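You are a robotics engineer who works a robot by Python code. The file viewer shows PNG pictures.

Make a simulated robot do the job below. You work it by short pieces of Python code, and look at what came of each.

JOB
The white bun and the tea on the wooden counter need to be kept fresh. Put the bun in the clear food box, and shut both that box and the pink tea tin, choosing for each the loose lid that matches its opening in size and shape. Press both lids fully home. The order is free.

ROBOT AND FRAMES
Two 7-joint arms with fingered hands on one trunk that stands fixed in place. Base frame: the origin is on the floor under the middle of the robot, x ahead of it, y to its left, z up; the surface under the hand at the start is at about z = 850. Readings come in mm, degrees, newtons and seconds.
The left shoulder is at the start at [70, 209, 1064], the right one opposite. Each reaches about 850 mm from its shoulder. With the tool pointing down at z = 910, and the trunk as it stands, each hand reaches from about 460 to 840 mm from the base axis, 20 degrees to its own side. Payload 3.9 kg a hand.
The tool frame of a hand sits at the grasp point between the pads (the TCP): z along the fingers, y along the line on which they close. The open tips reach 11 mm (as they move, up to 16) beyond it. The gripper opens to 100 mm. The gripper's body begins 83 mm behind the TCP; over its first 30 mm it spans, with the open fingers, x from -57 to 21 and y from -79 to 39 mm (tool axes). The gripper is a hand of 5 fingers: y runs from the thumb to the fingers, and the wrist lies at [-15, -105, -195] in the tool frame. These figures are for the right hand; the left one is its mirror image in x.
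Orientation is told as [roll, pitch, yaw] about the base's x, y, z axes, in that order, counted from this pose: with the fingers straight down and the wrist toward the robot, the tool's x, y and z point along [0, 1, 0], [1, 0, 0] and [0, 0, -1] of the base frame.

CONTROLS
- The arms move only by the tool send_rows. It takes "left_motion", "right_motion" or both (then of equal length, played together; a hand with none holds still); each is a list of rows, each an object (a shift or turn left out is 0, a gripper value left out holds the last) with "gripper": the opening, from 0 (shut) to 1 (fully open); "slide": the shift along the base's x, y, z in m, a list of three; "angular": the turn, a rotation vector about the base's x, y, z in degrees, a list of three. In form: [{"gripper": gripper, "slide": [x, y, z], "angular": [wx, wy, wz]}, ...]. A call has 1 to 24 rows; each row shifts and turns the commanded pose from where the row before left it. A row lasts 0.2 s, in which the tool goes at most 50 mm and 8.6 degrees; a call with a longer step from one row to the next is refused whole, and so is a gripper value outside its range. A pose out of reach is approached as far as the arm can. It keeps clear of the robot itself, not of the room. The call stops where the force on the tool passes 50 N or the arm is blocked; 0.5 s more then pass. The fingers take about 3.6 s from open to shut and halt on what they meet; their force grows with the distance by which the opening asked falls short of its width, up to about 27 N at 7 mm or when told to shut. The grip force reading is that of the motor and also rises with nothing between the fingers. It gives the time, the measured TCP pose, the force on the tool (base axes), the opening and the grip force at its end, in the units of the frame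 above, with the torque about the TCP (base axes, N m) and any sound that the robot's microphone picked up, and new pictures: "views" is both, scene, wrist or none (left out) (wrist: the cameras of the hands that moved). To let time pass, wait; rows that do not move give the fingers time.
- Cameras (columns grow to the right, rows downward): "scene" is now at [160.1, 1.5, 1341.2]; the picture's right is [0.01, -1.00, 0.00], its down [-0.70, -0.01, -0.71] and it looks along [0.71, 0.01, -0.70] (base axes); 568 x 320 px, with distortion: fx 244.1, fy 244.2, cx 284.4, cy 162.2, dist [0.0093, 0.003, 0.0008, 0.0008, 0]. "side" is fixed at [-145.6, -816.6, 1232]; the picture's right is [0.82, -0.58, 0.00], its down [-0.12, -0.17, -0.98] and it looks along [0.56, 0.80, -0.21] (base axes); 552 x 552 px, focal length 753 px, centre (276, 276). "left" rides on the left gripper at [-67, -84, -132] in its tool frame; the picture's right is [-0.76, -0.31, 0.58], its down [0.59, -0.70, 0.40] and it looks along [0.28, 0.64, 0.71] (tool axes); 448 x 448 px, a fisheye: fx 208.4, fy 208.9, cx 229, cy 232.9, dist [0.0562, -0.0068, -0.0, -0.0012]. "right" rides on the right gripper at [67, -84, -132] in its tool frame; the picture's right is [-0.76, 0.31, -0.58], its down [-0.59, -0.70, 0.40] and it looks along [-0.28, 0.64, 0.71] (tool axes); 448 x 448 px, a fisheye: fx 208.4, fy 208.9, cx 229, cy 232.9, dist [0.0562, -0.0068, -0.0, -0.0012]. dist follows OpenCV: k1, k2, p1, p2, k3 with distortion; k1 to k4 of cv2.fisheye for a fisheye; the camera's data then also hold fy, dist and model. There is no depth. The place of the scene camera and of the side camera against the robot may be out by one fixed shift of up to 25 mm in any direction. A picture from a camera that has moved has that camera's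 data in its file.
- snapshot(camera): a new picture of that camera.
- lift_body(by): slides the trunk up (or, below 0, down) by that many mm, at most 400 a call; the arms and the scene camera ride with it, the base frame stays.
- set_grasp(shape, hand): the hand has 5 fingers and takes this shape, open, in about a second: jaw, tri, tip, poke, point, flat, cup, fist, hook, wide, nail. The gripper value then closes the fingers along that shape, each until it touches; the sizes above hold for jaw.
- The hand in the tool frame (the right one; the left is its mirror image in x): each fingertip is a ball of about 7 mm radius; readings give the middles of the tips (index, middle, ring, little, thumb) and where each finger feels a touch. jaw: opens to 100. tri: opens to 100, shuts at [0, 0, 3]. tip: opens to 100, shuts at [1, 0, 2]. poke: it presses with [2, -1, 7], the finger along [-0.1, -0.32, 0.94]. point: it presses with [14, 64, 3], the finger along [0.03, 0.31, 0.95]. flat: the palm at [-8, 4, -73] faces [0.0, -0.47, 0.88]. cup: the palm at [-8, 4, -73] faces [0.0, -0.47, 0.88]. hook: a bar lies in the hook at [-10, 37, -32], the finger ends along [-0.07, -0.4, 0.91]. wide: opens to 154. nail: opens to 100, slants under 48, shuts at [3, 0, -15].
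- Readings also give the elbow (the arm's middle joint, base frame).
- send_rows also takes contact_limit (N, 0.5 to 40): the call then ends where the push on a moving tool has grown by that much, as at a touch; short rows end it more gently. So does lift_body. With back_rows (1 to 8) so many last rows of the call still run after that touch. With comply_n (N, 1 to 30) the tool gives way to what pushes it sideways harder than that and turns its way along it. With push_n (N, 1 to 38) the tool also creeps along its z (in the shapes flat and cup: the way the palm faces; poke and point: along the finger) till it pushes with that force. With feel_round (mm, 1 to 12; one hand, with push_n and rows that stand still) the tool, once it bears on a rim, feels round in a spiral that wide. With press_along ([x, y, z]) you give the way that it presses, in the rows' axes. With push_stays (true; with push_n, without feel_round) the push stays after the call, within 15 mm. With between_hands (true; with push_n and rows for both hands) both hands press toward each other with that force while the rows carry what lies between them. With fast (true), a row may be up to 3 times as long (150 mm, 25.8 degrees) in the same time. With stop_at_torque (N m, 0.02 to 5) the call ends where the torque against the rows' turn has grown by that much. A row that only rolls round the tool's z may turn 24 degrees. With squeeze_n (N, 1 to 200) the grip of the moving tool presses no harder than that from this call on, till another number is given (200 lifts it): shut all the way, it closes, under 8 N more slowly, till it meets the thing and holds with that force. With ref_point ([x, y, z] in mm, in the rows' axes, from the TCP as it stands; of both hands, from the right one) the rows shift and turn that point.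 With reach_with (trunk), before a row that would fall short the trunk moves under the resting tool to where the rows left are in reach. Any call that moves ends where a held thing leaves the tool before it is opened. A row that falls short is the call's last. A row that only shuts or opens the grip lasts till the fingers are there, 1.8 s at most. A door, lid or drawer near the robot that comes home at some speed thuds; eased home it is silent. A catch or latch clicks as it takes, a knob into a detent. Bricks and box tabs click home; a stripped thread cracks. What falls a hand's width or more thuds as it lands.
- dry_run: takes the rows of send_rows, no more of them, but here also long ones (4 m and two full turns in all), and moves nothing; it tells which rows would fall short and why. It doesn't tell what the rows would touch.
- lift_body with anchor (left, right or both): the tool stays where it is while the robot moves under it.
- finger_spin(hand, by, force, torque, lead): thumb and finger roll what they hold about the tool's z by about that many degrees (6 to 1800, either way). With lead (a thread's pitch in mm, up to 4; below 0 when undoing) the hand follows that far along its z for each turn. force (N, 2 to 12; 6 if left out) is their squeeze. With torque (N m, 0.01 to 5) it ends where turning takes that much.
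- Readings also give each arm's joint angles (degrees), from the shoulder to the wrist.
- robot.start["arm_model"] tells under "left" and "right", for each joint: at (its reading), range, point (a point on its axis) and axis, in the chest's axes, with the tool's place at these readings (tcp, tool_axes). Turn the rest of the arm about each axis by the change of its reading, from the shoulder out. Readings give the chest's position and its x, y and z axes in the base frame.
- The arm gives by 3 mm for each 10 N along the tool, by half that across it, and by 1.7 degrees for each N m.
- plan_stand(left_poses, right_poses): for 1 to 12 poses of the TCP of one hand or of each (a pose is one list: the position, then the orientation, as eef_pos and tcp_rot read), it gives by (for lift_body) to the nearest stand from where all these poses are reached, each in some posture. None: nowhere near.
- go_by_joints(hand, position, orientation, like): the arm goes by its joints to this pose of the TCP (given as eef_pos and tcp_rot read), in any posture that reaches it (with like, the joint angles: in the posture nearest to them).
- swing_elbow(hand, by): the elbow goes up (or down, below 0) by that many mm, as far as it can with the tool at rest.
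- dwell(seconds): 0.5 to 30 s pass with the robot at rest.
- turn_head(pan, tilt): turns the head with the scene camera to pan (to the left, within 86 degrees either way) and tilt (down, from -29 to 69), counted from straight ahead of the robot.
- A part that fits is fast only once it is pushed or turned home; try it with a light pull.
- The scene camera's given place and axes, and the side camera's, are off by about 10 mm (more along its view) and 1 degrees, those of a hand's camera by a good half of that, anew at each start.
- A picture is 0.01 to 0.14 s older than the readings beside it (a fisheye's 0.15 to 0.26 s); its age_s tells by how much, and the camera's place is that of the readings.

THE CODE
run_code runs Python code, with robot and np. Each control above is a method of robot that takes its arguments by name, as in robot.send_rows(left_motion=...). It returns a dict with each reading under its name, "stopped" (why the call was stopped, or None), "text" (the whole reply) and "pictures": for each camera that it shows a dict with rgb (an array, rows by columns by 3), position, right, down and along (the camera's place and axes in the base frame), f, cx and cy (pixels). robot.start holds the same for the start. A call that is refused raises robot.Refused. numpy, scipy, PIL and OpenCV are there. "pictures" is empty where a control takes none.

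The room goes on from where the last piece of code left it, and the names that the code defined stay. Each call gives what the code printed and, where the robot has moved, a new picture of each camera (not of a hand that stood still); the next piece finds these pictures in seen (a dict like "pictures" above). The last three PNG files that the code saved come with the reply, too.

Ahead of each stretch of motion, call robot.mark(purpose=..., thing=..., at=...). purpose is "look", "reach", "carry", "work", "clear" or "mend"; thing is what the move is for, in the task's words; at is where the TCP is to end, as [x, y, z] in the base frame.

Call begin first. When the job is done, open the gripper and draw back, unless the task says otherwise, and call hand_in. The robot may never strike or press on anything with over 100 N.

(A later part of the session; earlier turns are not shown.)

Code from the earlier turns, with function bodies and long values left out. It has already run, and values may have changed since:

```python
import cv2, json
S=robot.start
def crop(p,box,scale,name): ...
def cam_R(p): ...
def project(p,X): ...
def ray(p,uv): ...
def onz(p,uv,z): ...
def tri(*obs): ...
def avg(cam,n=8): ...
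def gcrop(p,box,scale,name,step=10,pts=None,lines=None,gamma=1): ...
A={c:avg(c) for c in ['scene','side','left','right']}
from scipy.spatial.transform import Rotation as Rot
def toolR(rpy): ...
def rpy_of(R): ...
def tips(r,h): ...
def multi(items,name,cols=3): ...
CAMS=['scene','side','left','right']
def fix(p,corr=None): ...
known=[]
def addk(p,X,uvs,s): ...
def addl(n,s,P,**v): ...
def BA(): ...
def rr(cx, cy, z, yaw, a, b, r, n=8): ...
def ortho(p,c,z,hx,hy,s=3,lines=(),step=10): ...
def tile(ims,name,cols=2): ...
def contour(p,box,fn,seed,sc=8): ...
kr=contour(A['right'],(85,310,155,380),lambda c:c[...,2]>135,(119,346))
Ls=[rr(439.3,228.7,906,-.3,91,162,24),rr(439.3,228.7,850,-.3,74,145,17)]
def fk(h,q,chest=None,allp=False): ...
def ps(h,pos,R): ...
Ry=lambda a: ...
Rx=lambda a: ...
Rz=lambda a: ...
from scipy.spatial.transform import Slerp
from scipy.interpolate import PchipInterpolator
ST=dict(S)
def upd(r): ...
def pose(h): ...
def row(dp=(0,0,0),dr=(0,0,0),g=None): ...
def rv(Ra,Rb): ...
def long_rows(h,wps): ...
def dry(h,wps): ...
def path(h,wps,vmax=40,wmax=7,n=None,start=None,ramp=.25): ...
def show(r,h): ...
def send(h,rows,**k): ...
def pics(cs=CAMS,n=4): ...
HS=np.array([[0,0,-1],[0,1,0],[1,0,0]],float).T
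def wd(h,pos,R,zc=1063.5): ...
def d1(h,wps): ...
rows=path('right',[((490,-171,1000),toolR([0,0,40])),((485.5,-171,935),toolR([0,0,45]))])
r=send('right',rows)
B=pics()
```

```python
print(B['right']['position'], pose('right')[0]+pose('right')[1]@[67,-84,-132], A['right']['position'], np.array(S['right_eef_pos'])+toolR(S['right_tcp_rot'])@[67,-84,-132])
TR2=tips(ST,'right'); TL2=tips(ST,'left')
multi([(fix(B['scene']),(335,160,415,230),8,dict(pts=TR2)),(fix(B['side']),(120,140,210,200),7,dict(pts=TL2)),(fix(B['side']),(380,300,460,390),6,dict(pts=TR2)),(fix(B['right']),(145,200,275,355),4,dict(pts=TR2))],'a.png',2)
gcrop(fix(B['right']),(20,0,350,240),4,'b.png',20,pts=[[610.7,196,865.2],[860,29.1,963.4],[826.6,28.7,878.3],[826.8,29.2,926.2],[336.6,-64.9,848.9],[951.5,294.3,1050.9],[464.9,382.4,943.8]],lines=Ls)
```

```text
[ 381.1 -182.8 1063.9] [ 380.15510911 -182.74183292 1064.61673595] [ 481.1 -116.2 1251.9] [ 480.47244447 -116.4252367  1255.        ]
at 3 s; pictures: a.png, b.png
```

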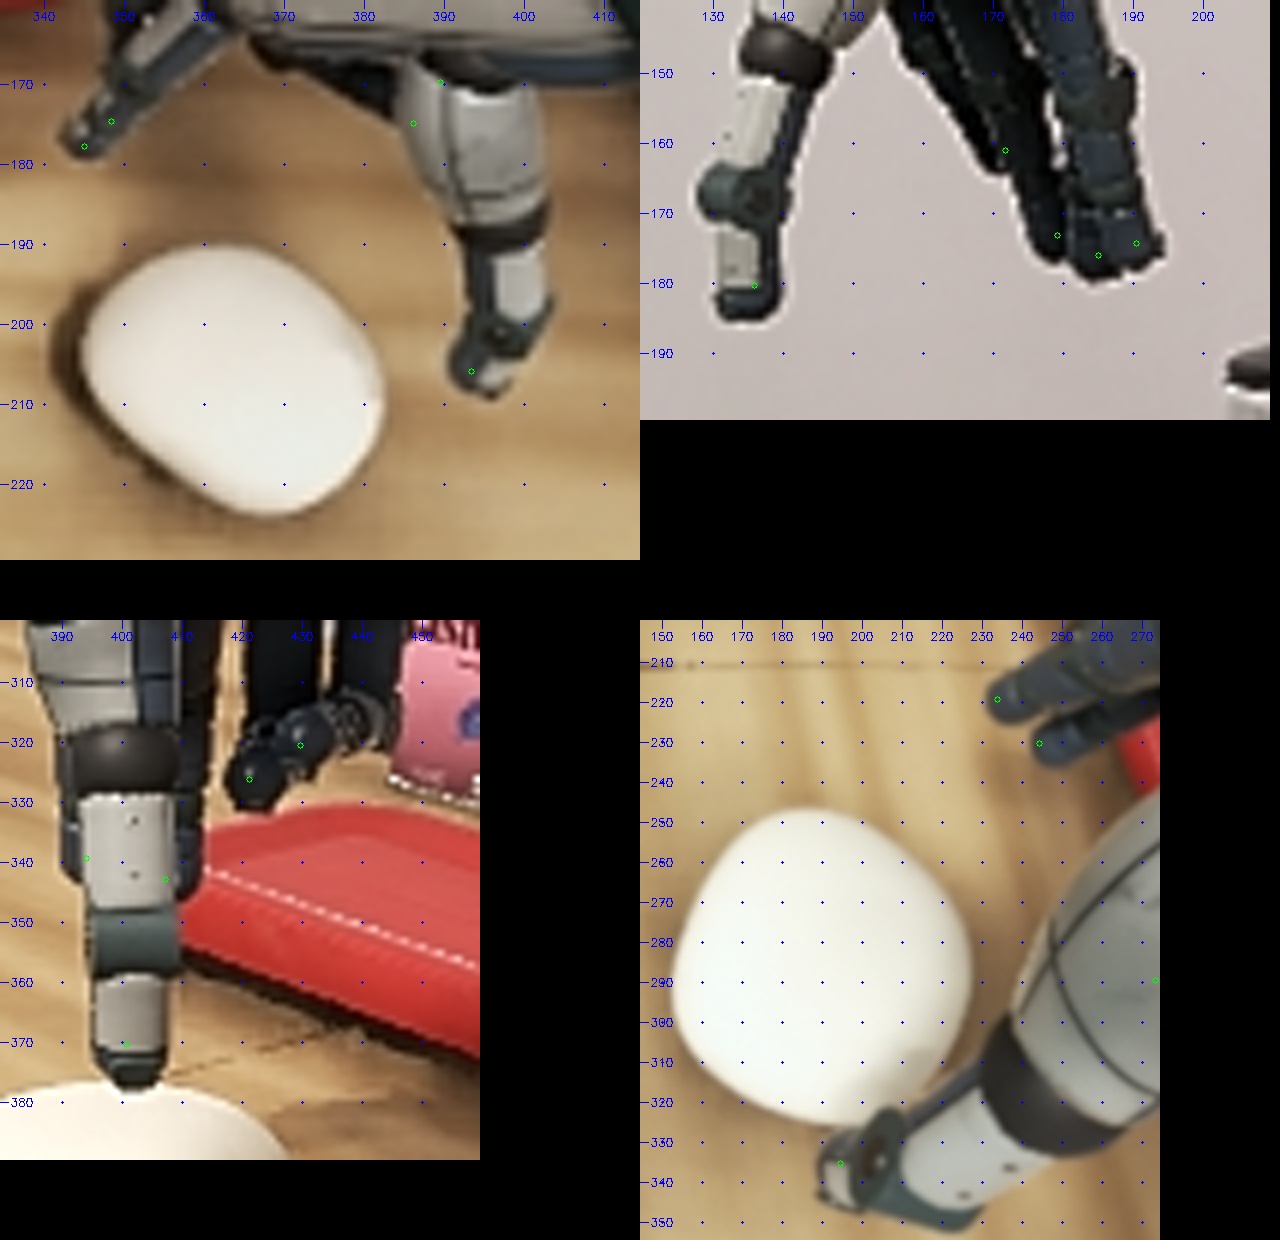

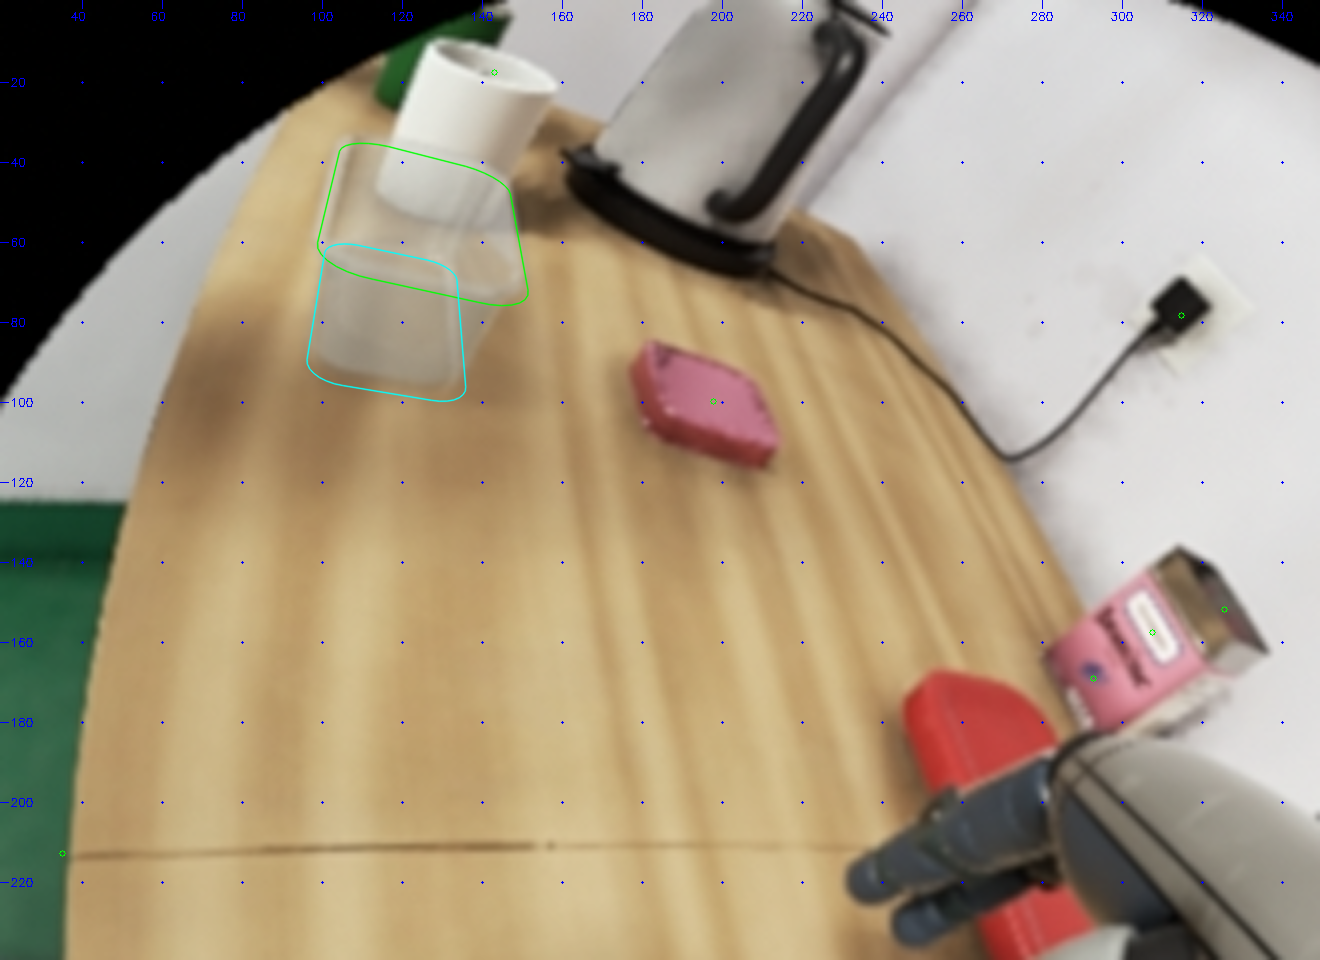

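```python
def orth(R): u,_,vt=np.linalg.svd(R); return u@vt
SAMP={'left':[],'right':[]}
def add_samp(h,p,st):
    R=toolR(st[h+'_tcp_rot']); SAMP[h].append((R.T@(p['position']-np.array(st[h+'_eef_pos'])),orth(cam_R(p))@R))
add_samp('left',A['left'],S); add_samp('right',A['right'],S); add_samp('right',B['right'],B['st']); add_samp('left',B['left'],B['st'])
for h in SAMP:
    for t,R in SAMP[h]: print(h,t.round(1),R.round(4).tolist())
Mx=np.diag([-1,1,1.])
def TC(h):
    ts=[t for t,R in SAMP['right']]+[Mx@t for t,R in SAMP['left']]; Rs=[R for t,R in SAMP['right']]+[Mx@R@Mx for t,R in SAMP['left']]
    t=np.clip(np.mean(ts,0),[66.5,-84.5,-132.5],[67.5,-83.5,-131.5]); R=orth(np.mean(Rs,0))
    return (t,R) if h=='right' else (Mx@t,Mx@R@Mx)
def cpose(p):
    t,Rc=TC(p['cam']); R=orth(cam_R(p)).T@Rc; return p['position']-R@t,R
def pose(h):
    p=robot.snapshot(camera=h)['pictures'][h]; p['cam']=h; return cpose(p)
def pp(h):
    p,R=pose(h); print('  CAMPOSE',h,p.round(1),rpy_of(R).round(2))
def send(h,rows,**k):
    r=upd(robot.send_rows(**{h+'_motion':rows},**k)); show(r,h)
    p=robot.snapshot(camera=h)['pictures'][h]; add_samp(h,p,r); pp(h); return r
def ctips(P,h,ft=None):
    p,R=cpose(P[h]); return p+np.array(ft if ft is not None else P['st'][h+'_fingertips'])@R.T
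A['st']=S
for P in(A,B):
    for h in('left','right'): p,R=cpose(P[h]); print(h,p.round(1),rpy_of(R).round(2))
TR,TL,TR2,TL2=ctips(A,'right'),ctips(A,'left'),ctips(B,'right'),ctips(B,'left')
known.clear()
addk(A['scene'],TR,{0:(364.2,74),1:(371.6,74.5),2:(379.6,72.3),4:(395.0,105.3)},0.7)
addk(A['scene'],TL,{0:(72.2,113),1:(62.3,115.4),2:(49,114.3),4:(31,163.5)},1.0)
addk(A['side'],TR,{0:(470.7,191.3),1:(483.3,194.8),2:(495.3,193.2),3:(506.3,177.3),4:(428.8,202.3)},1.0)
addk(B['side'],TL2,{0:(190.2,174.5),1:(184.6,176.3),2:(178.8,173.5),4:(135.5,181)},1.0)
addk(B['side'],TR2,{0:(394.5,339),1:(408.3,341.5),2:(422,326.5),4:(401.7,371.5)},1.0)
addk(B['scene'],TR2,{0:(344.7,176.8),4:(394,205.5)},0.7)
addk(A['right'],TR,{0:(239,221),1:(250,232),2:(264,239.5),4:(198.5,337.5)},1.0)
addk(B['right'],TR2,{0:(236.8,219.6),1:(248,230.6)},1.0)
addk(A['left'],TL,{0:(213.3,227.3),1:(202.7,238),2:(188,244.8),4:(254,345.5)},1.0)
for n,s,uv in [('pink',.7,(197.5,98)),('tinop',.7,(325.3,149.7)),('leaf',.5,(292.5,167.4)),('label',.5,(307.5,155.8)),('seamf',.7,(37.5,213.5)),('plug',.8,(314.7,76.3)),('mug',1.2,(142.5,16))]: addl(n,s,B,right=uv)
BA()
```

```text
left [ -64.9  -84.7 -131.2] [[-0.7561, -0.3065, 0.5783], [0.5898, -0.702, 0.3991], [0.2837, 0.6428, 0.7116]]
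left [ -64.9  -84.6 -131.2] [[-0.7561, -0.3065, 0.5782], [0.5897, -0.7021, 0.399], [0.2837, 0.6427, 0.7116]]
right [  67.1  -83.3 -128.9] [[-0.7566, 0.3079, -0.5768], [-0.59, -0.7018, 0.3993], [-0.2818, 0.6424, 0.7126]]
right [  66.3  -83.4 -131.3] [[-0.7543, 0.3061, -0.5808], [-0.5904, -0.7032, 0.3962], [-0.2872, 0.6417, 0.7112]]
left [ 433.8  357.3 1118.4] [-0.03 -0.03 11.2 ]
right [ 576.3 -164.9 1120.2] [ 0.12  0.03 11.17]
left [ 433.9  357.4 1118.4] [-0.03 -0.02 11.2 ]
right [ 487.6 -170.2  932.5] [-8.000e-02  3.000e-02  4.523e+01]
scene [ 0.64  3.75 -8.2   0.28  0.69 -0.12]
side [-6.47  1.54 -0.8   0.43  0.26 -0.67]
left [ 3.11 -4.21 -1.14  0.14 -0.01 -0.1 ]
right [ 3.87  1.64 -5.7   0.16  0.44 -0.48]
pink [608.2 198.  865.2] [[-0.3, -0.3], [0.1, -0.3], [-0.5, 0.1], [-0.1, 0.2], [0.4, 0.4]]
tinop [857.1  31.2 961.4] [[0.6, 0.4], [-0.4, 0.1], [0.1, -0.1], [-0.4, -0.1], [0.4, 0.5]]
leaf [823.5  31.1 876.7] [[-0.5, 0.0], [0.1, -0.0], [0.0, 0.0], [-0.1, 0.0], [0.3, 0.2]]
label [823.9  31.4 924.5] [[-0.1, 0.1], [0.1, 0.3], [-0.2, -0.2], [0.0, -0.2], [0.2, 0.3]]
red [696.2 -76.7 874.8] [[-0.0, -0.2], [1.1, 0.0], [-0.7, 0.2]]
bun [ 484.4 -170.4  870.5] [[-0.4, -0.8], [0.9, 0.3], [-0.7, 0.2]]
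seamb [921.6 -83.5 848.3] [[0.1, 0.5], [0.6, 0.0], [0.2, -1.4]]
box [435.9 228.3 907.3] [[-0.3, -0.4], [0.2, 0.0], [-0.0, 0.2]]
plug [ 947.6  295.6 1049.3] [[0.6, -0.0], [-0.3, -0.2], [-1.4, -0.5], [0.2, 0.1], [0.0, 0.3]]
corner [956.9 724.3 848.2] [[-2.0, -0.4], [0.6, -0.1]]
sock1 [ 955.9 -168.3 1127.6] [[0.0, 0.0], [0.0, -0.0]]
sock2 [ 962.2 -169.7 1036.5] [[-0.1, -0.2], [-0.1, 0.2]]
mw [ 521.6 -340.7  864. ] [[0.2, -0.0], [-0.1, -0.1]]
seamf [336.8 -64.1 848.5] [[0.0, -1.2], [-0.1, 0.6], [-0.1, -0.0]]
mug [462.6 383.4 945. ] [[0.6, -1.2], [-0.1, 0.6], [-0.7, -0.1], [0.2, 0.4]]
[('scene', [0.3, 0.4]), ('scene', [-0.3, 0.9]), ('scene', [0.7, -0.3]), ('scene', [-0.7, -0.4]), ('scene', [-0.9, 0.3]), ('scene', [-0.3, 0.5]), ('scene', [-0.0, 0.3]), ('scene', [-0.5, -0.7]), ('side', [0.9, 0.6]), ('side', [-0.3, 0.9]), ('side', [0.3, -0.7]), ('side', [-0.0, -0.2]), ('side', [-0.6, -0.1]), ('side', [-0.0, -0.0]), ('side', [0.2, -0.0]), ('side', [0.3, -0.0]), ('side', [-0.1, -0.2]), ('side', [0.9, -0.3]), ('side', [0.3, 0.6]), ('side', [0.0, -1.2]), ('side', [-0.1, -1.7]), ('scene', [0.9, -0.1]), ('scene', [0.0, -0.5]), ('right', [0.1, 0.2]), ('right', [-1.2, -0.5]), ('right', [0.4, -0.1]), ('right', [0.4, -2.1]), ('right', [0.1, -0.2]), ('right', [-0.7, -0.3]), ('left', [-0.2, -0.4]), ('left', [0.2, -0.4]), ('left', [0.3, 0.2]), ('left', [-0.2, 0.7])]
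at 3 s; pictures: none, as the robot has not moved
```

```python
from matplotlib.path import Path as MP
```

```text
Traceback (most recent call last):
  File "code15", line 2, in <module>
    from matplotlib.path import Path as MP
ModuleNotFoundError: No module named 'matplotlib'
at 3 s; pictures: none, as the robot has not moved
```

```python
ks=[(A['right'],kr),(B['right'],contour(B['right'],(145,238,235,335),lambda c:c[...,2]>165,(190,285))),
    (A['scene'],contour(A['scene'],(335,180,395,235),lambda c:c[...,2]>130,(364,207)))]
k=contour(A['side'],(358,370,442,435),lambda c:(c[...,2]>140)&(c[...,2]/c[...,0].clip(1)>.74),(399,395))
k=np.vstack([k,[(432,408),(429,413),(421,418),(410,420.3),(398,421),(386,420),(377,417),(372,412.5),(369,406)]]); ks.append((A['side'],k))
g=np.stack(np.meshgrid(np.arange(430,540,1.),np.arange(-225,-115,1.),np.arange(849,905,2.),indexing='ij'),-1).reshape(-1,3)
for p,k in ks:
    hull=cv2.convexHull((k*8).astype(np.int32)); m=np.zeros((8*600,8*600),np.uint8); cv2.fillConvexPoly(m,hull,1)
    uv=(project(fix(p),g)*8).round().astype(int); g=g[m[uv[:,1],uv[:,0]]>0]
for z in np.unique(g[:,2])[::2]:
    s=g[g[:,2]==z]
    print(z,s[:,:2].mean(0).round(1),[int(np.ptp(s[:,:2]@[np.cos(np.radians(a)),np.sin(np.radians(a))])+.7) for a in range(0,180,15)])
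print([int(np.ptp(g[:,:2]@[np.cos(np.radians(a)),np.sin(np.radians(a))])+.7) for a in range(0,180,15)])
```

```text
849.0 [ 495.5 -165.4] [66, 64, 61, 60, 59, 59, 58, 58, 61, 63, 68, 69]
853.0 [ 491.8 -168.2] [72, 72, 71, 69, 68, 67, 66, 64, 65, 67, 72, 74]
857.0 [ 488.2 -170.9] [77, 79, 79, 78, 78, 76, 73, 71, 69, 70, 74, 77]
861.0 [ 486.3 -172.1] [79, 81, 81, 80, 82, 82, 79, 77, 74, 72, 76, 80]
865.0 [ 484.9 -171.1] [81, 82, 82, 81, 82, 82, 80, 78, 75, 74, 78, 81]
869.0 [ 483.6 -170.2] [82, 83, 82, 82, 82, 81, 80, 79, 76, 76, 78, 82]
873.0 [ 483.  -169.2] [82, 83, 82, 81, 80, 81, 80, 79, 77, 77, 78, 82]
877.0 [ 482.5 -168.7] [82, 82, 80, 79, 79, 79, 79, 78, 76, 76, 78, 82]
881.0 [ 481.2 -168.6] [79, 79, 77, 75, 76, 77, 77, 76, 74, 74, 78, 79]
885.0 [ 480.  -169.2] [76, 76, 73, 72, 73, 74, 74, 72, 70, 72, 76, 76]
889.0 [ 479.  -170.7] [73, 72, 70, 69, 69, 68, 65, 65, 65, 69, 73, 73]
893.0 [ 476.3 -173.4] [66, 65, 63, 60, 58, 58, 57, 57, 59, 65, 68, 68]
897.0 [ 472.3 -176.4] [58, 55, 51, 48, 47, 47, 47, 48, 52, 58, 62, 62]
901.0 [ 468.5 -179.6] [50, 45, 40, 36, 35, 37, 37, 40, 46, 52, 55, 54]
[85, 85, 84, 82, 83, 83, 82, 82, 81, 80, 85, 86]
at 3 s; pictures: none, as the robot has not moved
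```

```python
robot.mark(purpose='reach',thing='white bun',at=[484,-170.3,872.5])
rows=path('right',[((484,-170.3,872.5),toolR([0,0,42]))],vmax=20)
r=send('right',rows+[row(g=0)],squeeze_n=4)
```

```text
t 9.5 stopped None
   right_eef_pos: [482.0, -170.4, 874.1]
   right_tcp_rot: [0.1, 0.2, 42.2]
   right_contact_force: [0.2, -0.8, -0.6]
   right_ft_torque: [-0.02, 0.01, 0.0]
   right_grip_width: 25.2
   right_grip_force: 3.7
   right_shape: tri
   right_fingertips: [[8.4, 1.8, 1.1], [-9.6, -1.3, 3.2], [-24.3, -18.1, -44.1], [-32.4, -17.1, -53.3], [1.2, -45.3, 3.6]]
   right_joint angles: [145.6, 65.2, 30.1, 124.2, -68.9, -42.4, 16.5]
   right_elbow: [168.7, -465.5, 1162.9]
   right joints allow a turn about the tool's z of: [160.0, -260.0]
   chest position: [-0.7, 0.4, 1063.9]
  CAMPOSE right [ 482.3 -170.2  873.1] [ 0.19  0.26 42.16]
at 10 s; pictures: scene, right, side
```

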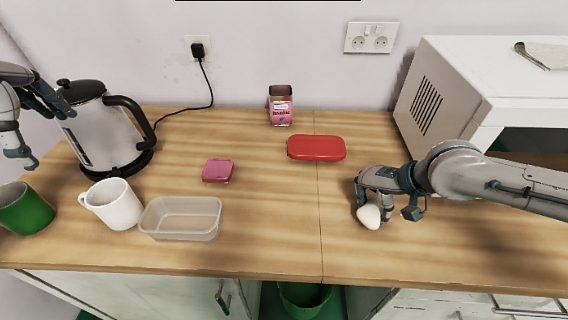

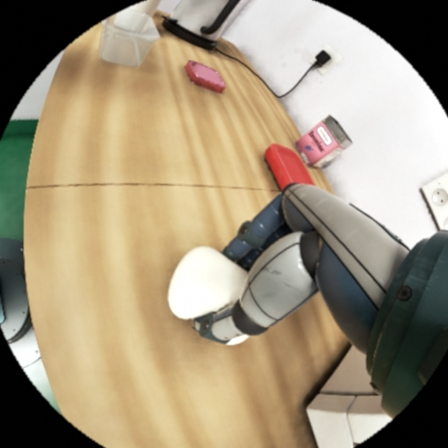

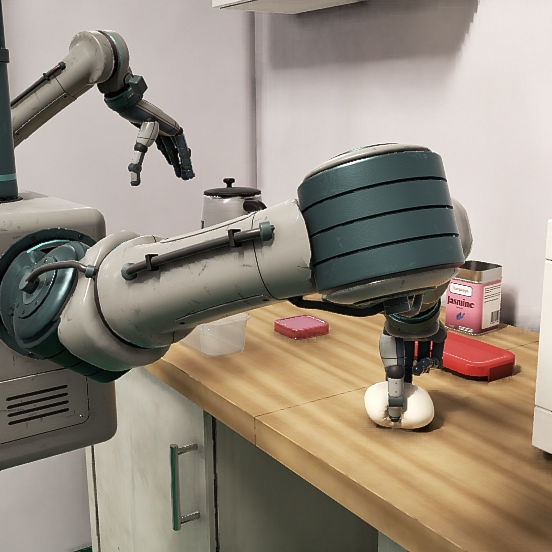

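```python
C=pics()
multi([(C['right'],(155,200,305,360),4,dict(step=0)),(C['scene'],(340,165,430,245),8,dict(step=0)),(C['side'],(350,330,460,440),6,dict(step=0))],'a.png',2)
print(r['text'])
```

```text
time: 9.5
left_eef_pos: [434.7, 355.9, 1118.8]
left_tcp_rot: [0.0, 0.0, 11.2]
left_contact_force: [0.5, 0.0, -0.2]
left_ft_torque: [0.03, 0.01, 0.0]
left_grip_width: 99.8
left_grip_force: 0.1
left_shape: jaw
left_fingertips: [[-6.1, 54.8, -0.1], [10.9, 56.5, 4.0], [28.1, 57.6, 0.0], [43.2, 53.7, -21.1], [-0.8, -58.7, 2.6]]
left_joint angles: [160.0, 84.8, 62.9, 115.3, -49.2, -120.9, 79.7]
left_elbow: [101.4, 492.6, 1105.9]
right_eef_pos: [482.0, -170.4, 874.1]
right_tcp_rot: [0.1, 0.2, 42.2]
right_contact_force: [0.2, -0.8, -0.6]
right_ft_torque: [-0.02, 0.01, 0.0]
right_grip_width: 25.2
right_grip_force: 3.7
right_shape: tri
right_fingertips: [[8.4, 1.8, 1.1], [-9.6, -1.3, 3.2], [-24.3, -18.1, -44.1], [-32.4, -17.1, -53.3], [1.2, -45.3, 3.6]]
right_joint angles: [145.6, 65.2, 30.1, 124.2, -68.9, -42.4, 16.5]
right_elbow: [168.7, -465.5, 1162.9]
right joints allow a turn about the tool's z of: [160.0, -260.0]
trunk travel left (down, up): [-705.0, 135.0]
chest position: [-0.7, 0.4, 1063.9]
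chest axes: [[1.0, 0.0, 0.0001], [0.0, 1.0, 0.0], [-0.0001, 0.0, 1.0]]
head pan, tilt: [0.8, 44.6]
at 10 s; pictures: a.png
```

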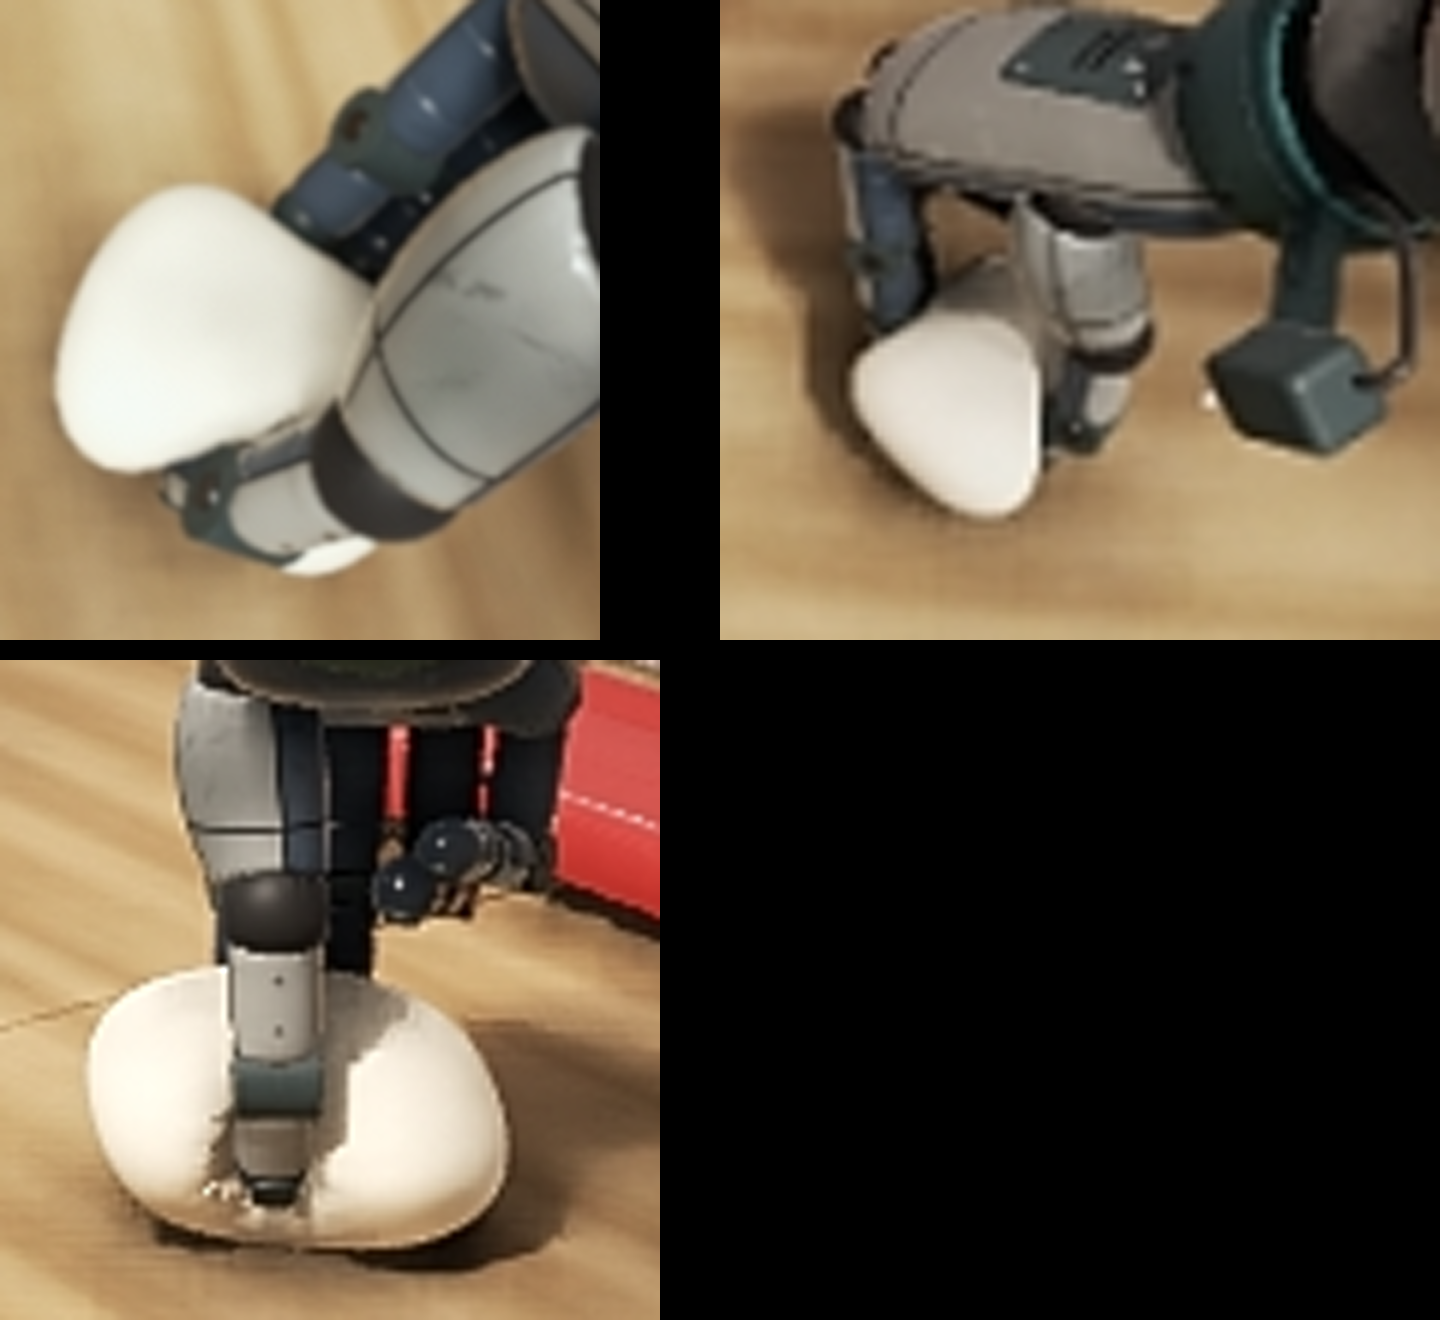

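```python
robot.mark(purpose='mend',thing='white bun',at=[482.3,-170.2,873.1])
r=send('right',[row(g=.52),row()])
C=pics()
multi([(C['right'],(155,200,305,360),4,dict(step=0)),(C['scene'],(340,165,430,245),8,dict(step=0)),(C['side'],(350,330,460,440),6,dict(step=0))],'a.png',3)
```

```text
t 10.9 stopped None
   right_eef_pos: [482.0, -170.4, 874.1]
   right_tcp_rot: [0.1, 0.2, 42.2]
   right_contact_force: [-0.5, 0.0, 0.1]
   right_mean force: [0.03, 0.02, -0.1]
   right_ft_torque: [-0.01, 0.02, -0.02]
   right_grip_width: 52.7
   right_grip_force: 0.0
   right_shape: tri
   right_fingertips: [[9.1, 33.4, 4.0], [-9.0, 33.8, 3.0], [-22.3, -16.3, -41.7], [-32.4, -15.4, -48.9], [0.3, -33.1, 2.8]]
   right_joint angles: [145.6, 65.2, 30.1, 124.2, -68.9, -42.4, 16.5]
   right_elbow: [168.7, -465.5, 1162.9]
   right joints allow a turn about the tool's z of: [160.0, -260.0]
   chest position: [-0.6, 0.4, 1063.9]
  CAMPOSE right [ 482.3 -170.3  873.1] [ 0.17  0.24 42.17]
at 11 s; pictures: scene, right, side
```

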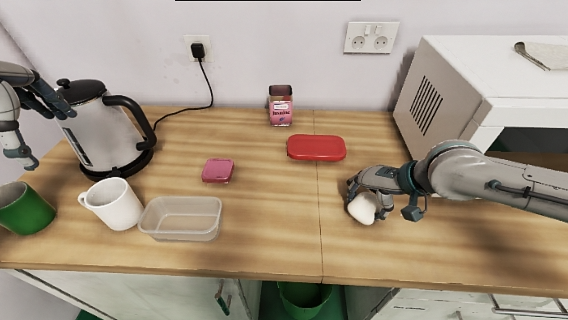

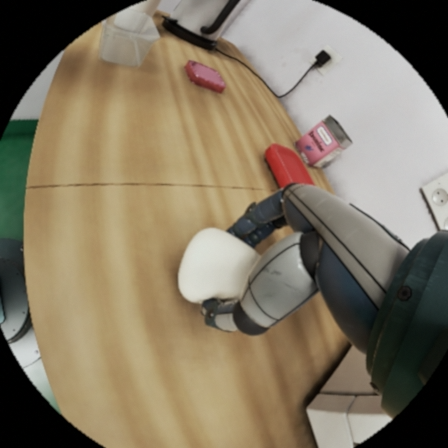

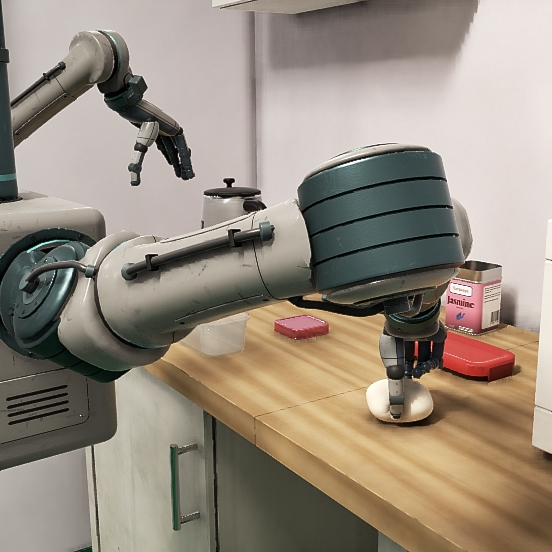

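View /workdir/runs/start0/a.png

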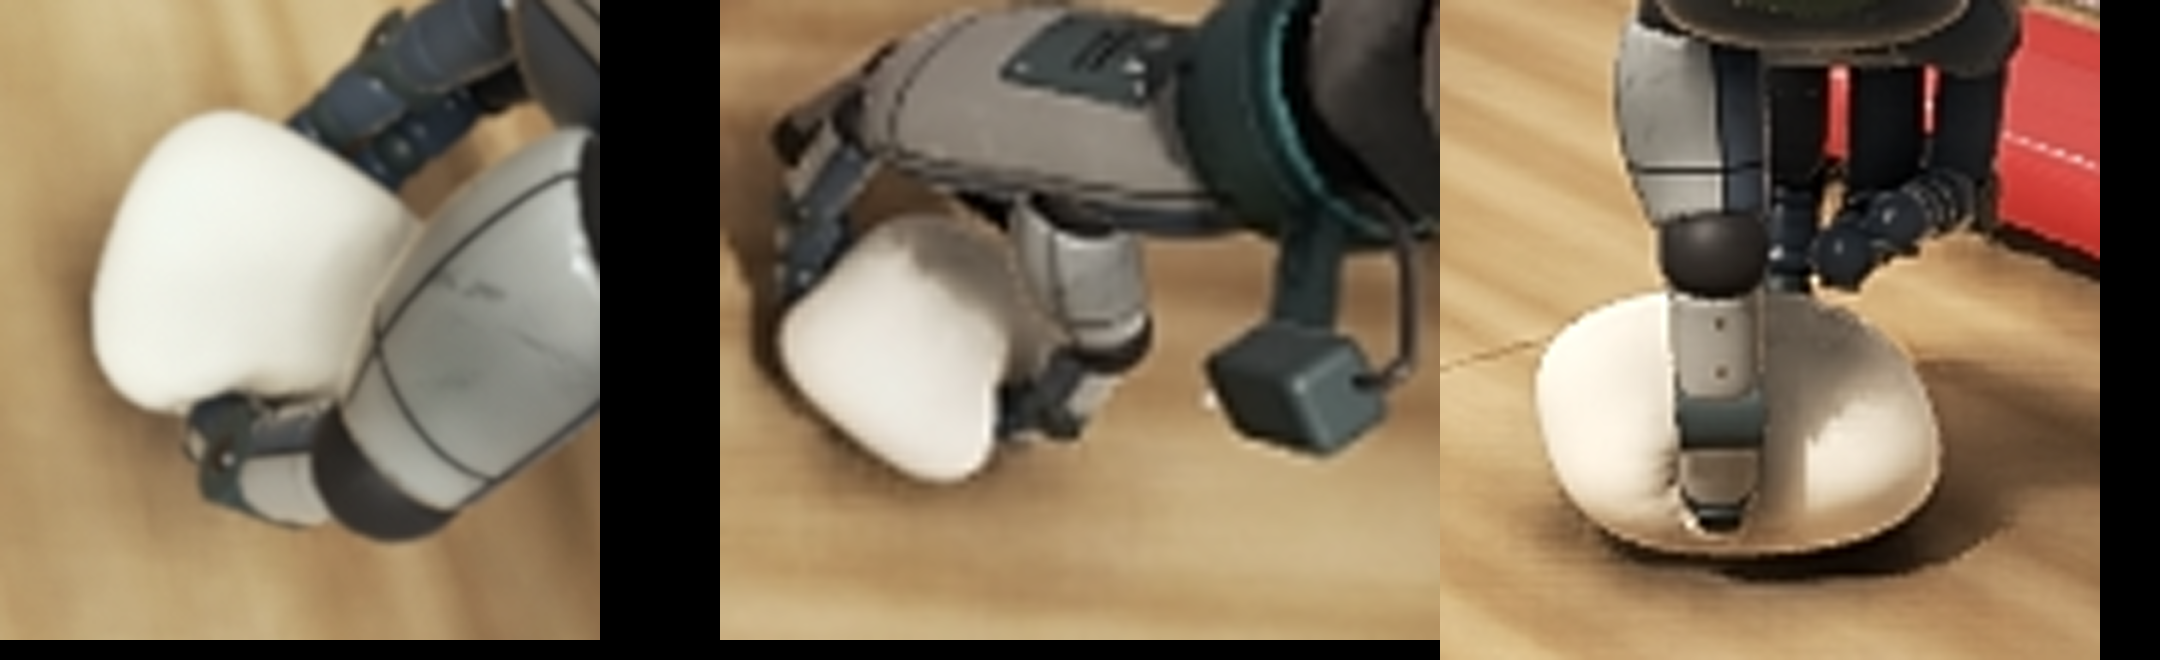

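```python
robot.mark(purpose='carry',thing='white bun',at=[438,230,876])
rows=path('right',[((482,-168,912),toolR([0,0,44]))],vmax=14)
rows[0]['gripper']=.48
r=send('right',rows)
C=pics()
multi([(C['right'],(155,200,305,360),4,dict(step=0)),(C['scene'],(340,155,430,235),7,dict(step=0)),(C['side'],(350,330,460,440),5,dict(step=0))],'d.png',3)
```

```text
t 12.2 stopped None
   right_eef_pos: [482.3, -167.5, 912.7]
   right_tcp_rot: [-0.3, -0.2, 43.6]
   right_contact_force: [0.5, 0.6, -0.3]
   right_ft_torque: [0.0, 0.02, -0.01]
   right_grip_width: 44.3
   right_grip_force: 1.1
   right_shape: tri
   right_fingertips: [[8.4, 28.0, 3.7], [-8.6, 30.3, 3.7], [-22.9, -18.4, -49.7], [-32.2, -16.8, -57.4], [0.1, -30.5, 3.1]]
   right_joint angles: [150.0, 65.4, 32.3, 123.6, -60.9, -48.0, 14.3]
   right_elbow: [161.6, -462.7, 1166.3]
   right joints allow a turn about the tool's z of: [160.0, -260.0]
   chest position: [-0.6, 0.3, 1063.8]
  CAMPOSE right [ 482.3 -168.   911.5] [-0.15 -0.18 43.61]
at 12 s; pictures: scene, right, side, d.png
```

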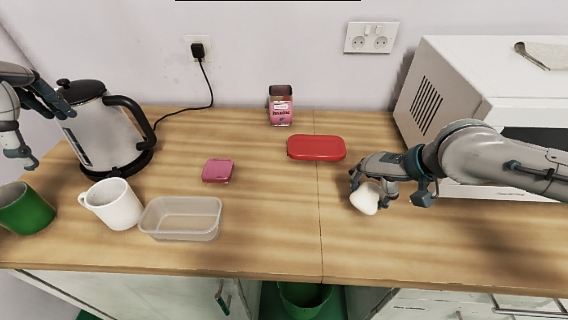

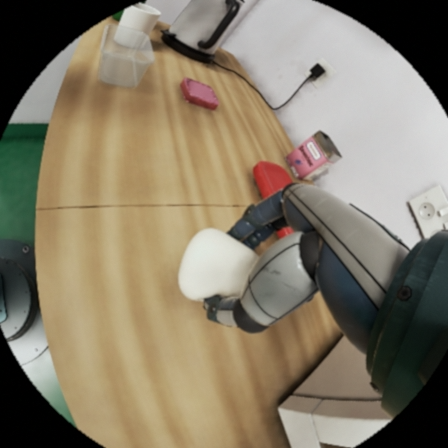

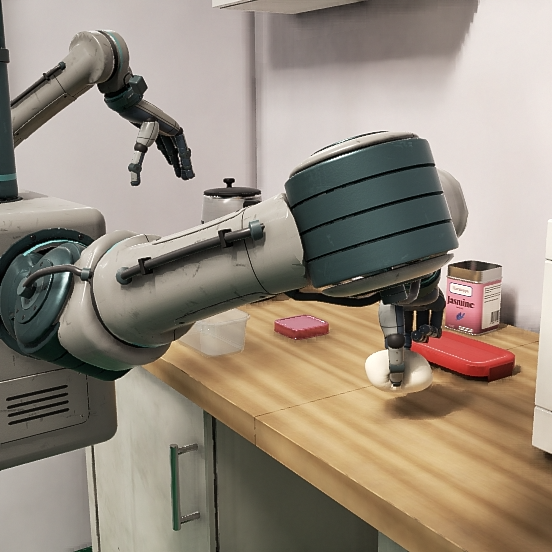

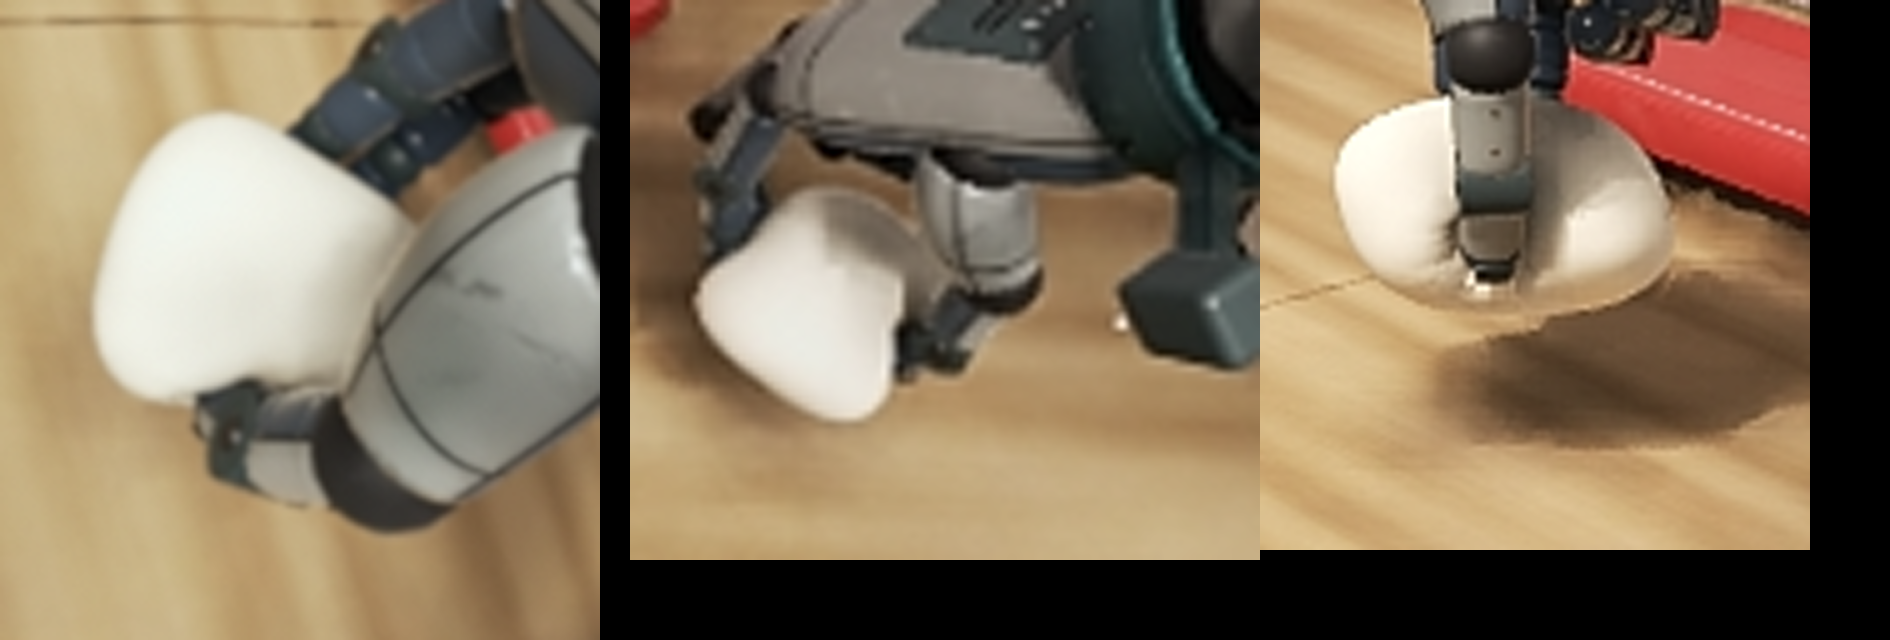

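```python
rows=path('right',[((470,-80,948),toolR([0,0,55])),((441,190,956),toolR([0,0,86])),((437.8,230,944),toolR([0,0,90]))],vmax=36)
print(len(rows)); print(robot.dry_run(right_motion=rows)['text'])
r=send('right',rows)
D=pics()
```

```text
16
every row is in reach
right fingertips at the last pose, as now bent (base frame): [[428.0, 258.0, 942.0], [446.0, 260.0, 942.0], [460.0, 212.0, 995.0], [469.0, 213.0, 1003.0], [437.0, 200.0, 943.0]]
t 15.8 stopped None
   right_eef_pos: [437.8, 230.7, 946.2]
   right_tcp_rot: [0.0, -0.2, 89.7]
   right_contact_force: [0.2, 1.0, -0.1]
   right_ft_torque: [-0.01, 0.0, 0.02]
   right_grip_width: 44.8
   right_grip_force: 0.4
   right_shape: tri
   right_fingertips: [[9.4, 29.1, 3.5], [-8.6, 30.3, 3.7], [-22.8, -17.6, -43.3], [-33.0, -15.9, -50.4], [-0.3, -30.4, 3.3]]
   right_joint angles: [117.3, 1.4, 72.7, 81.6, -32.2, -51.6, -10.2]
   right_elbow: [330.6, -187.5, 1186.5]
   right joints allow a turn about the tool's z of: [40.0, -50.0]
   chest position: [-0.5, 0.2, 1063.7]
  CAMPOSE right [437.7 230.8 943.9] [ 5.000e-02 -2.700e-01  8.978e+01]
at 16 s; pictures: scene, right, side
```

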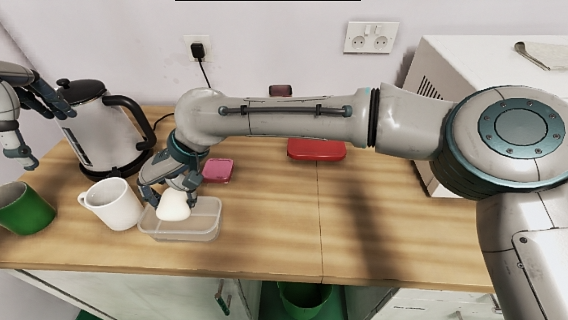

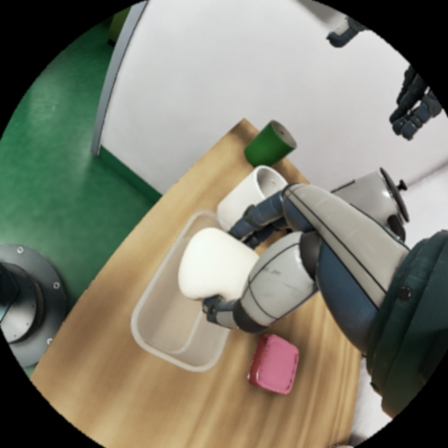

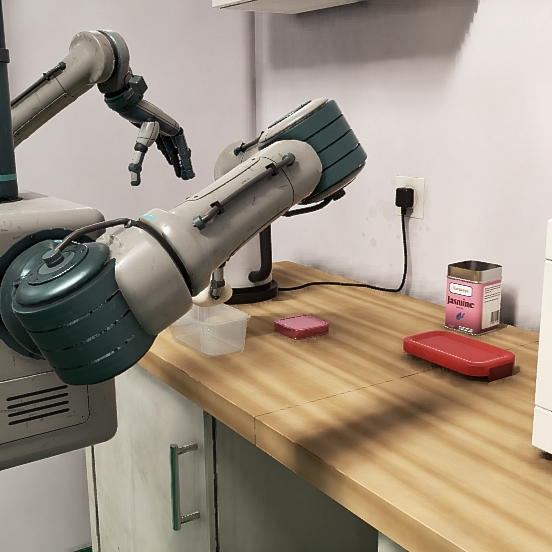

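```python
BX=[rr(437.8,230.1,907,-.3,90,161,24)]
T3=ctips(D,'right')
multi([(fix(D['right']),(120,195,280,385),4,dict(lines=BX,pts=T3)),(fix(D['left']),(300,190,448,335),5,dict(lines=BX,pts=T3)),(fix(D['scene']),(128,160,238,250),6,dict(lines=BX,pts=T3)),(fix(D['side']),(160,270,265,365),6,dict(lines=BX,pts=T3))],'a.png',2)
tile([ortho(P[c],(437,227),907,70,100,lines=BX) for P,c in[(A,'scene'),(A,'left'),(D,'right'),(D,'left')]],'b.png',2)
```

```text
at 16 s; pictures: a.png, b.png
```

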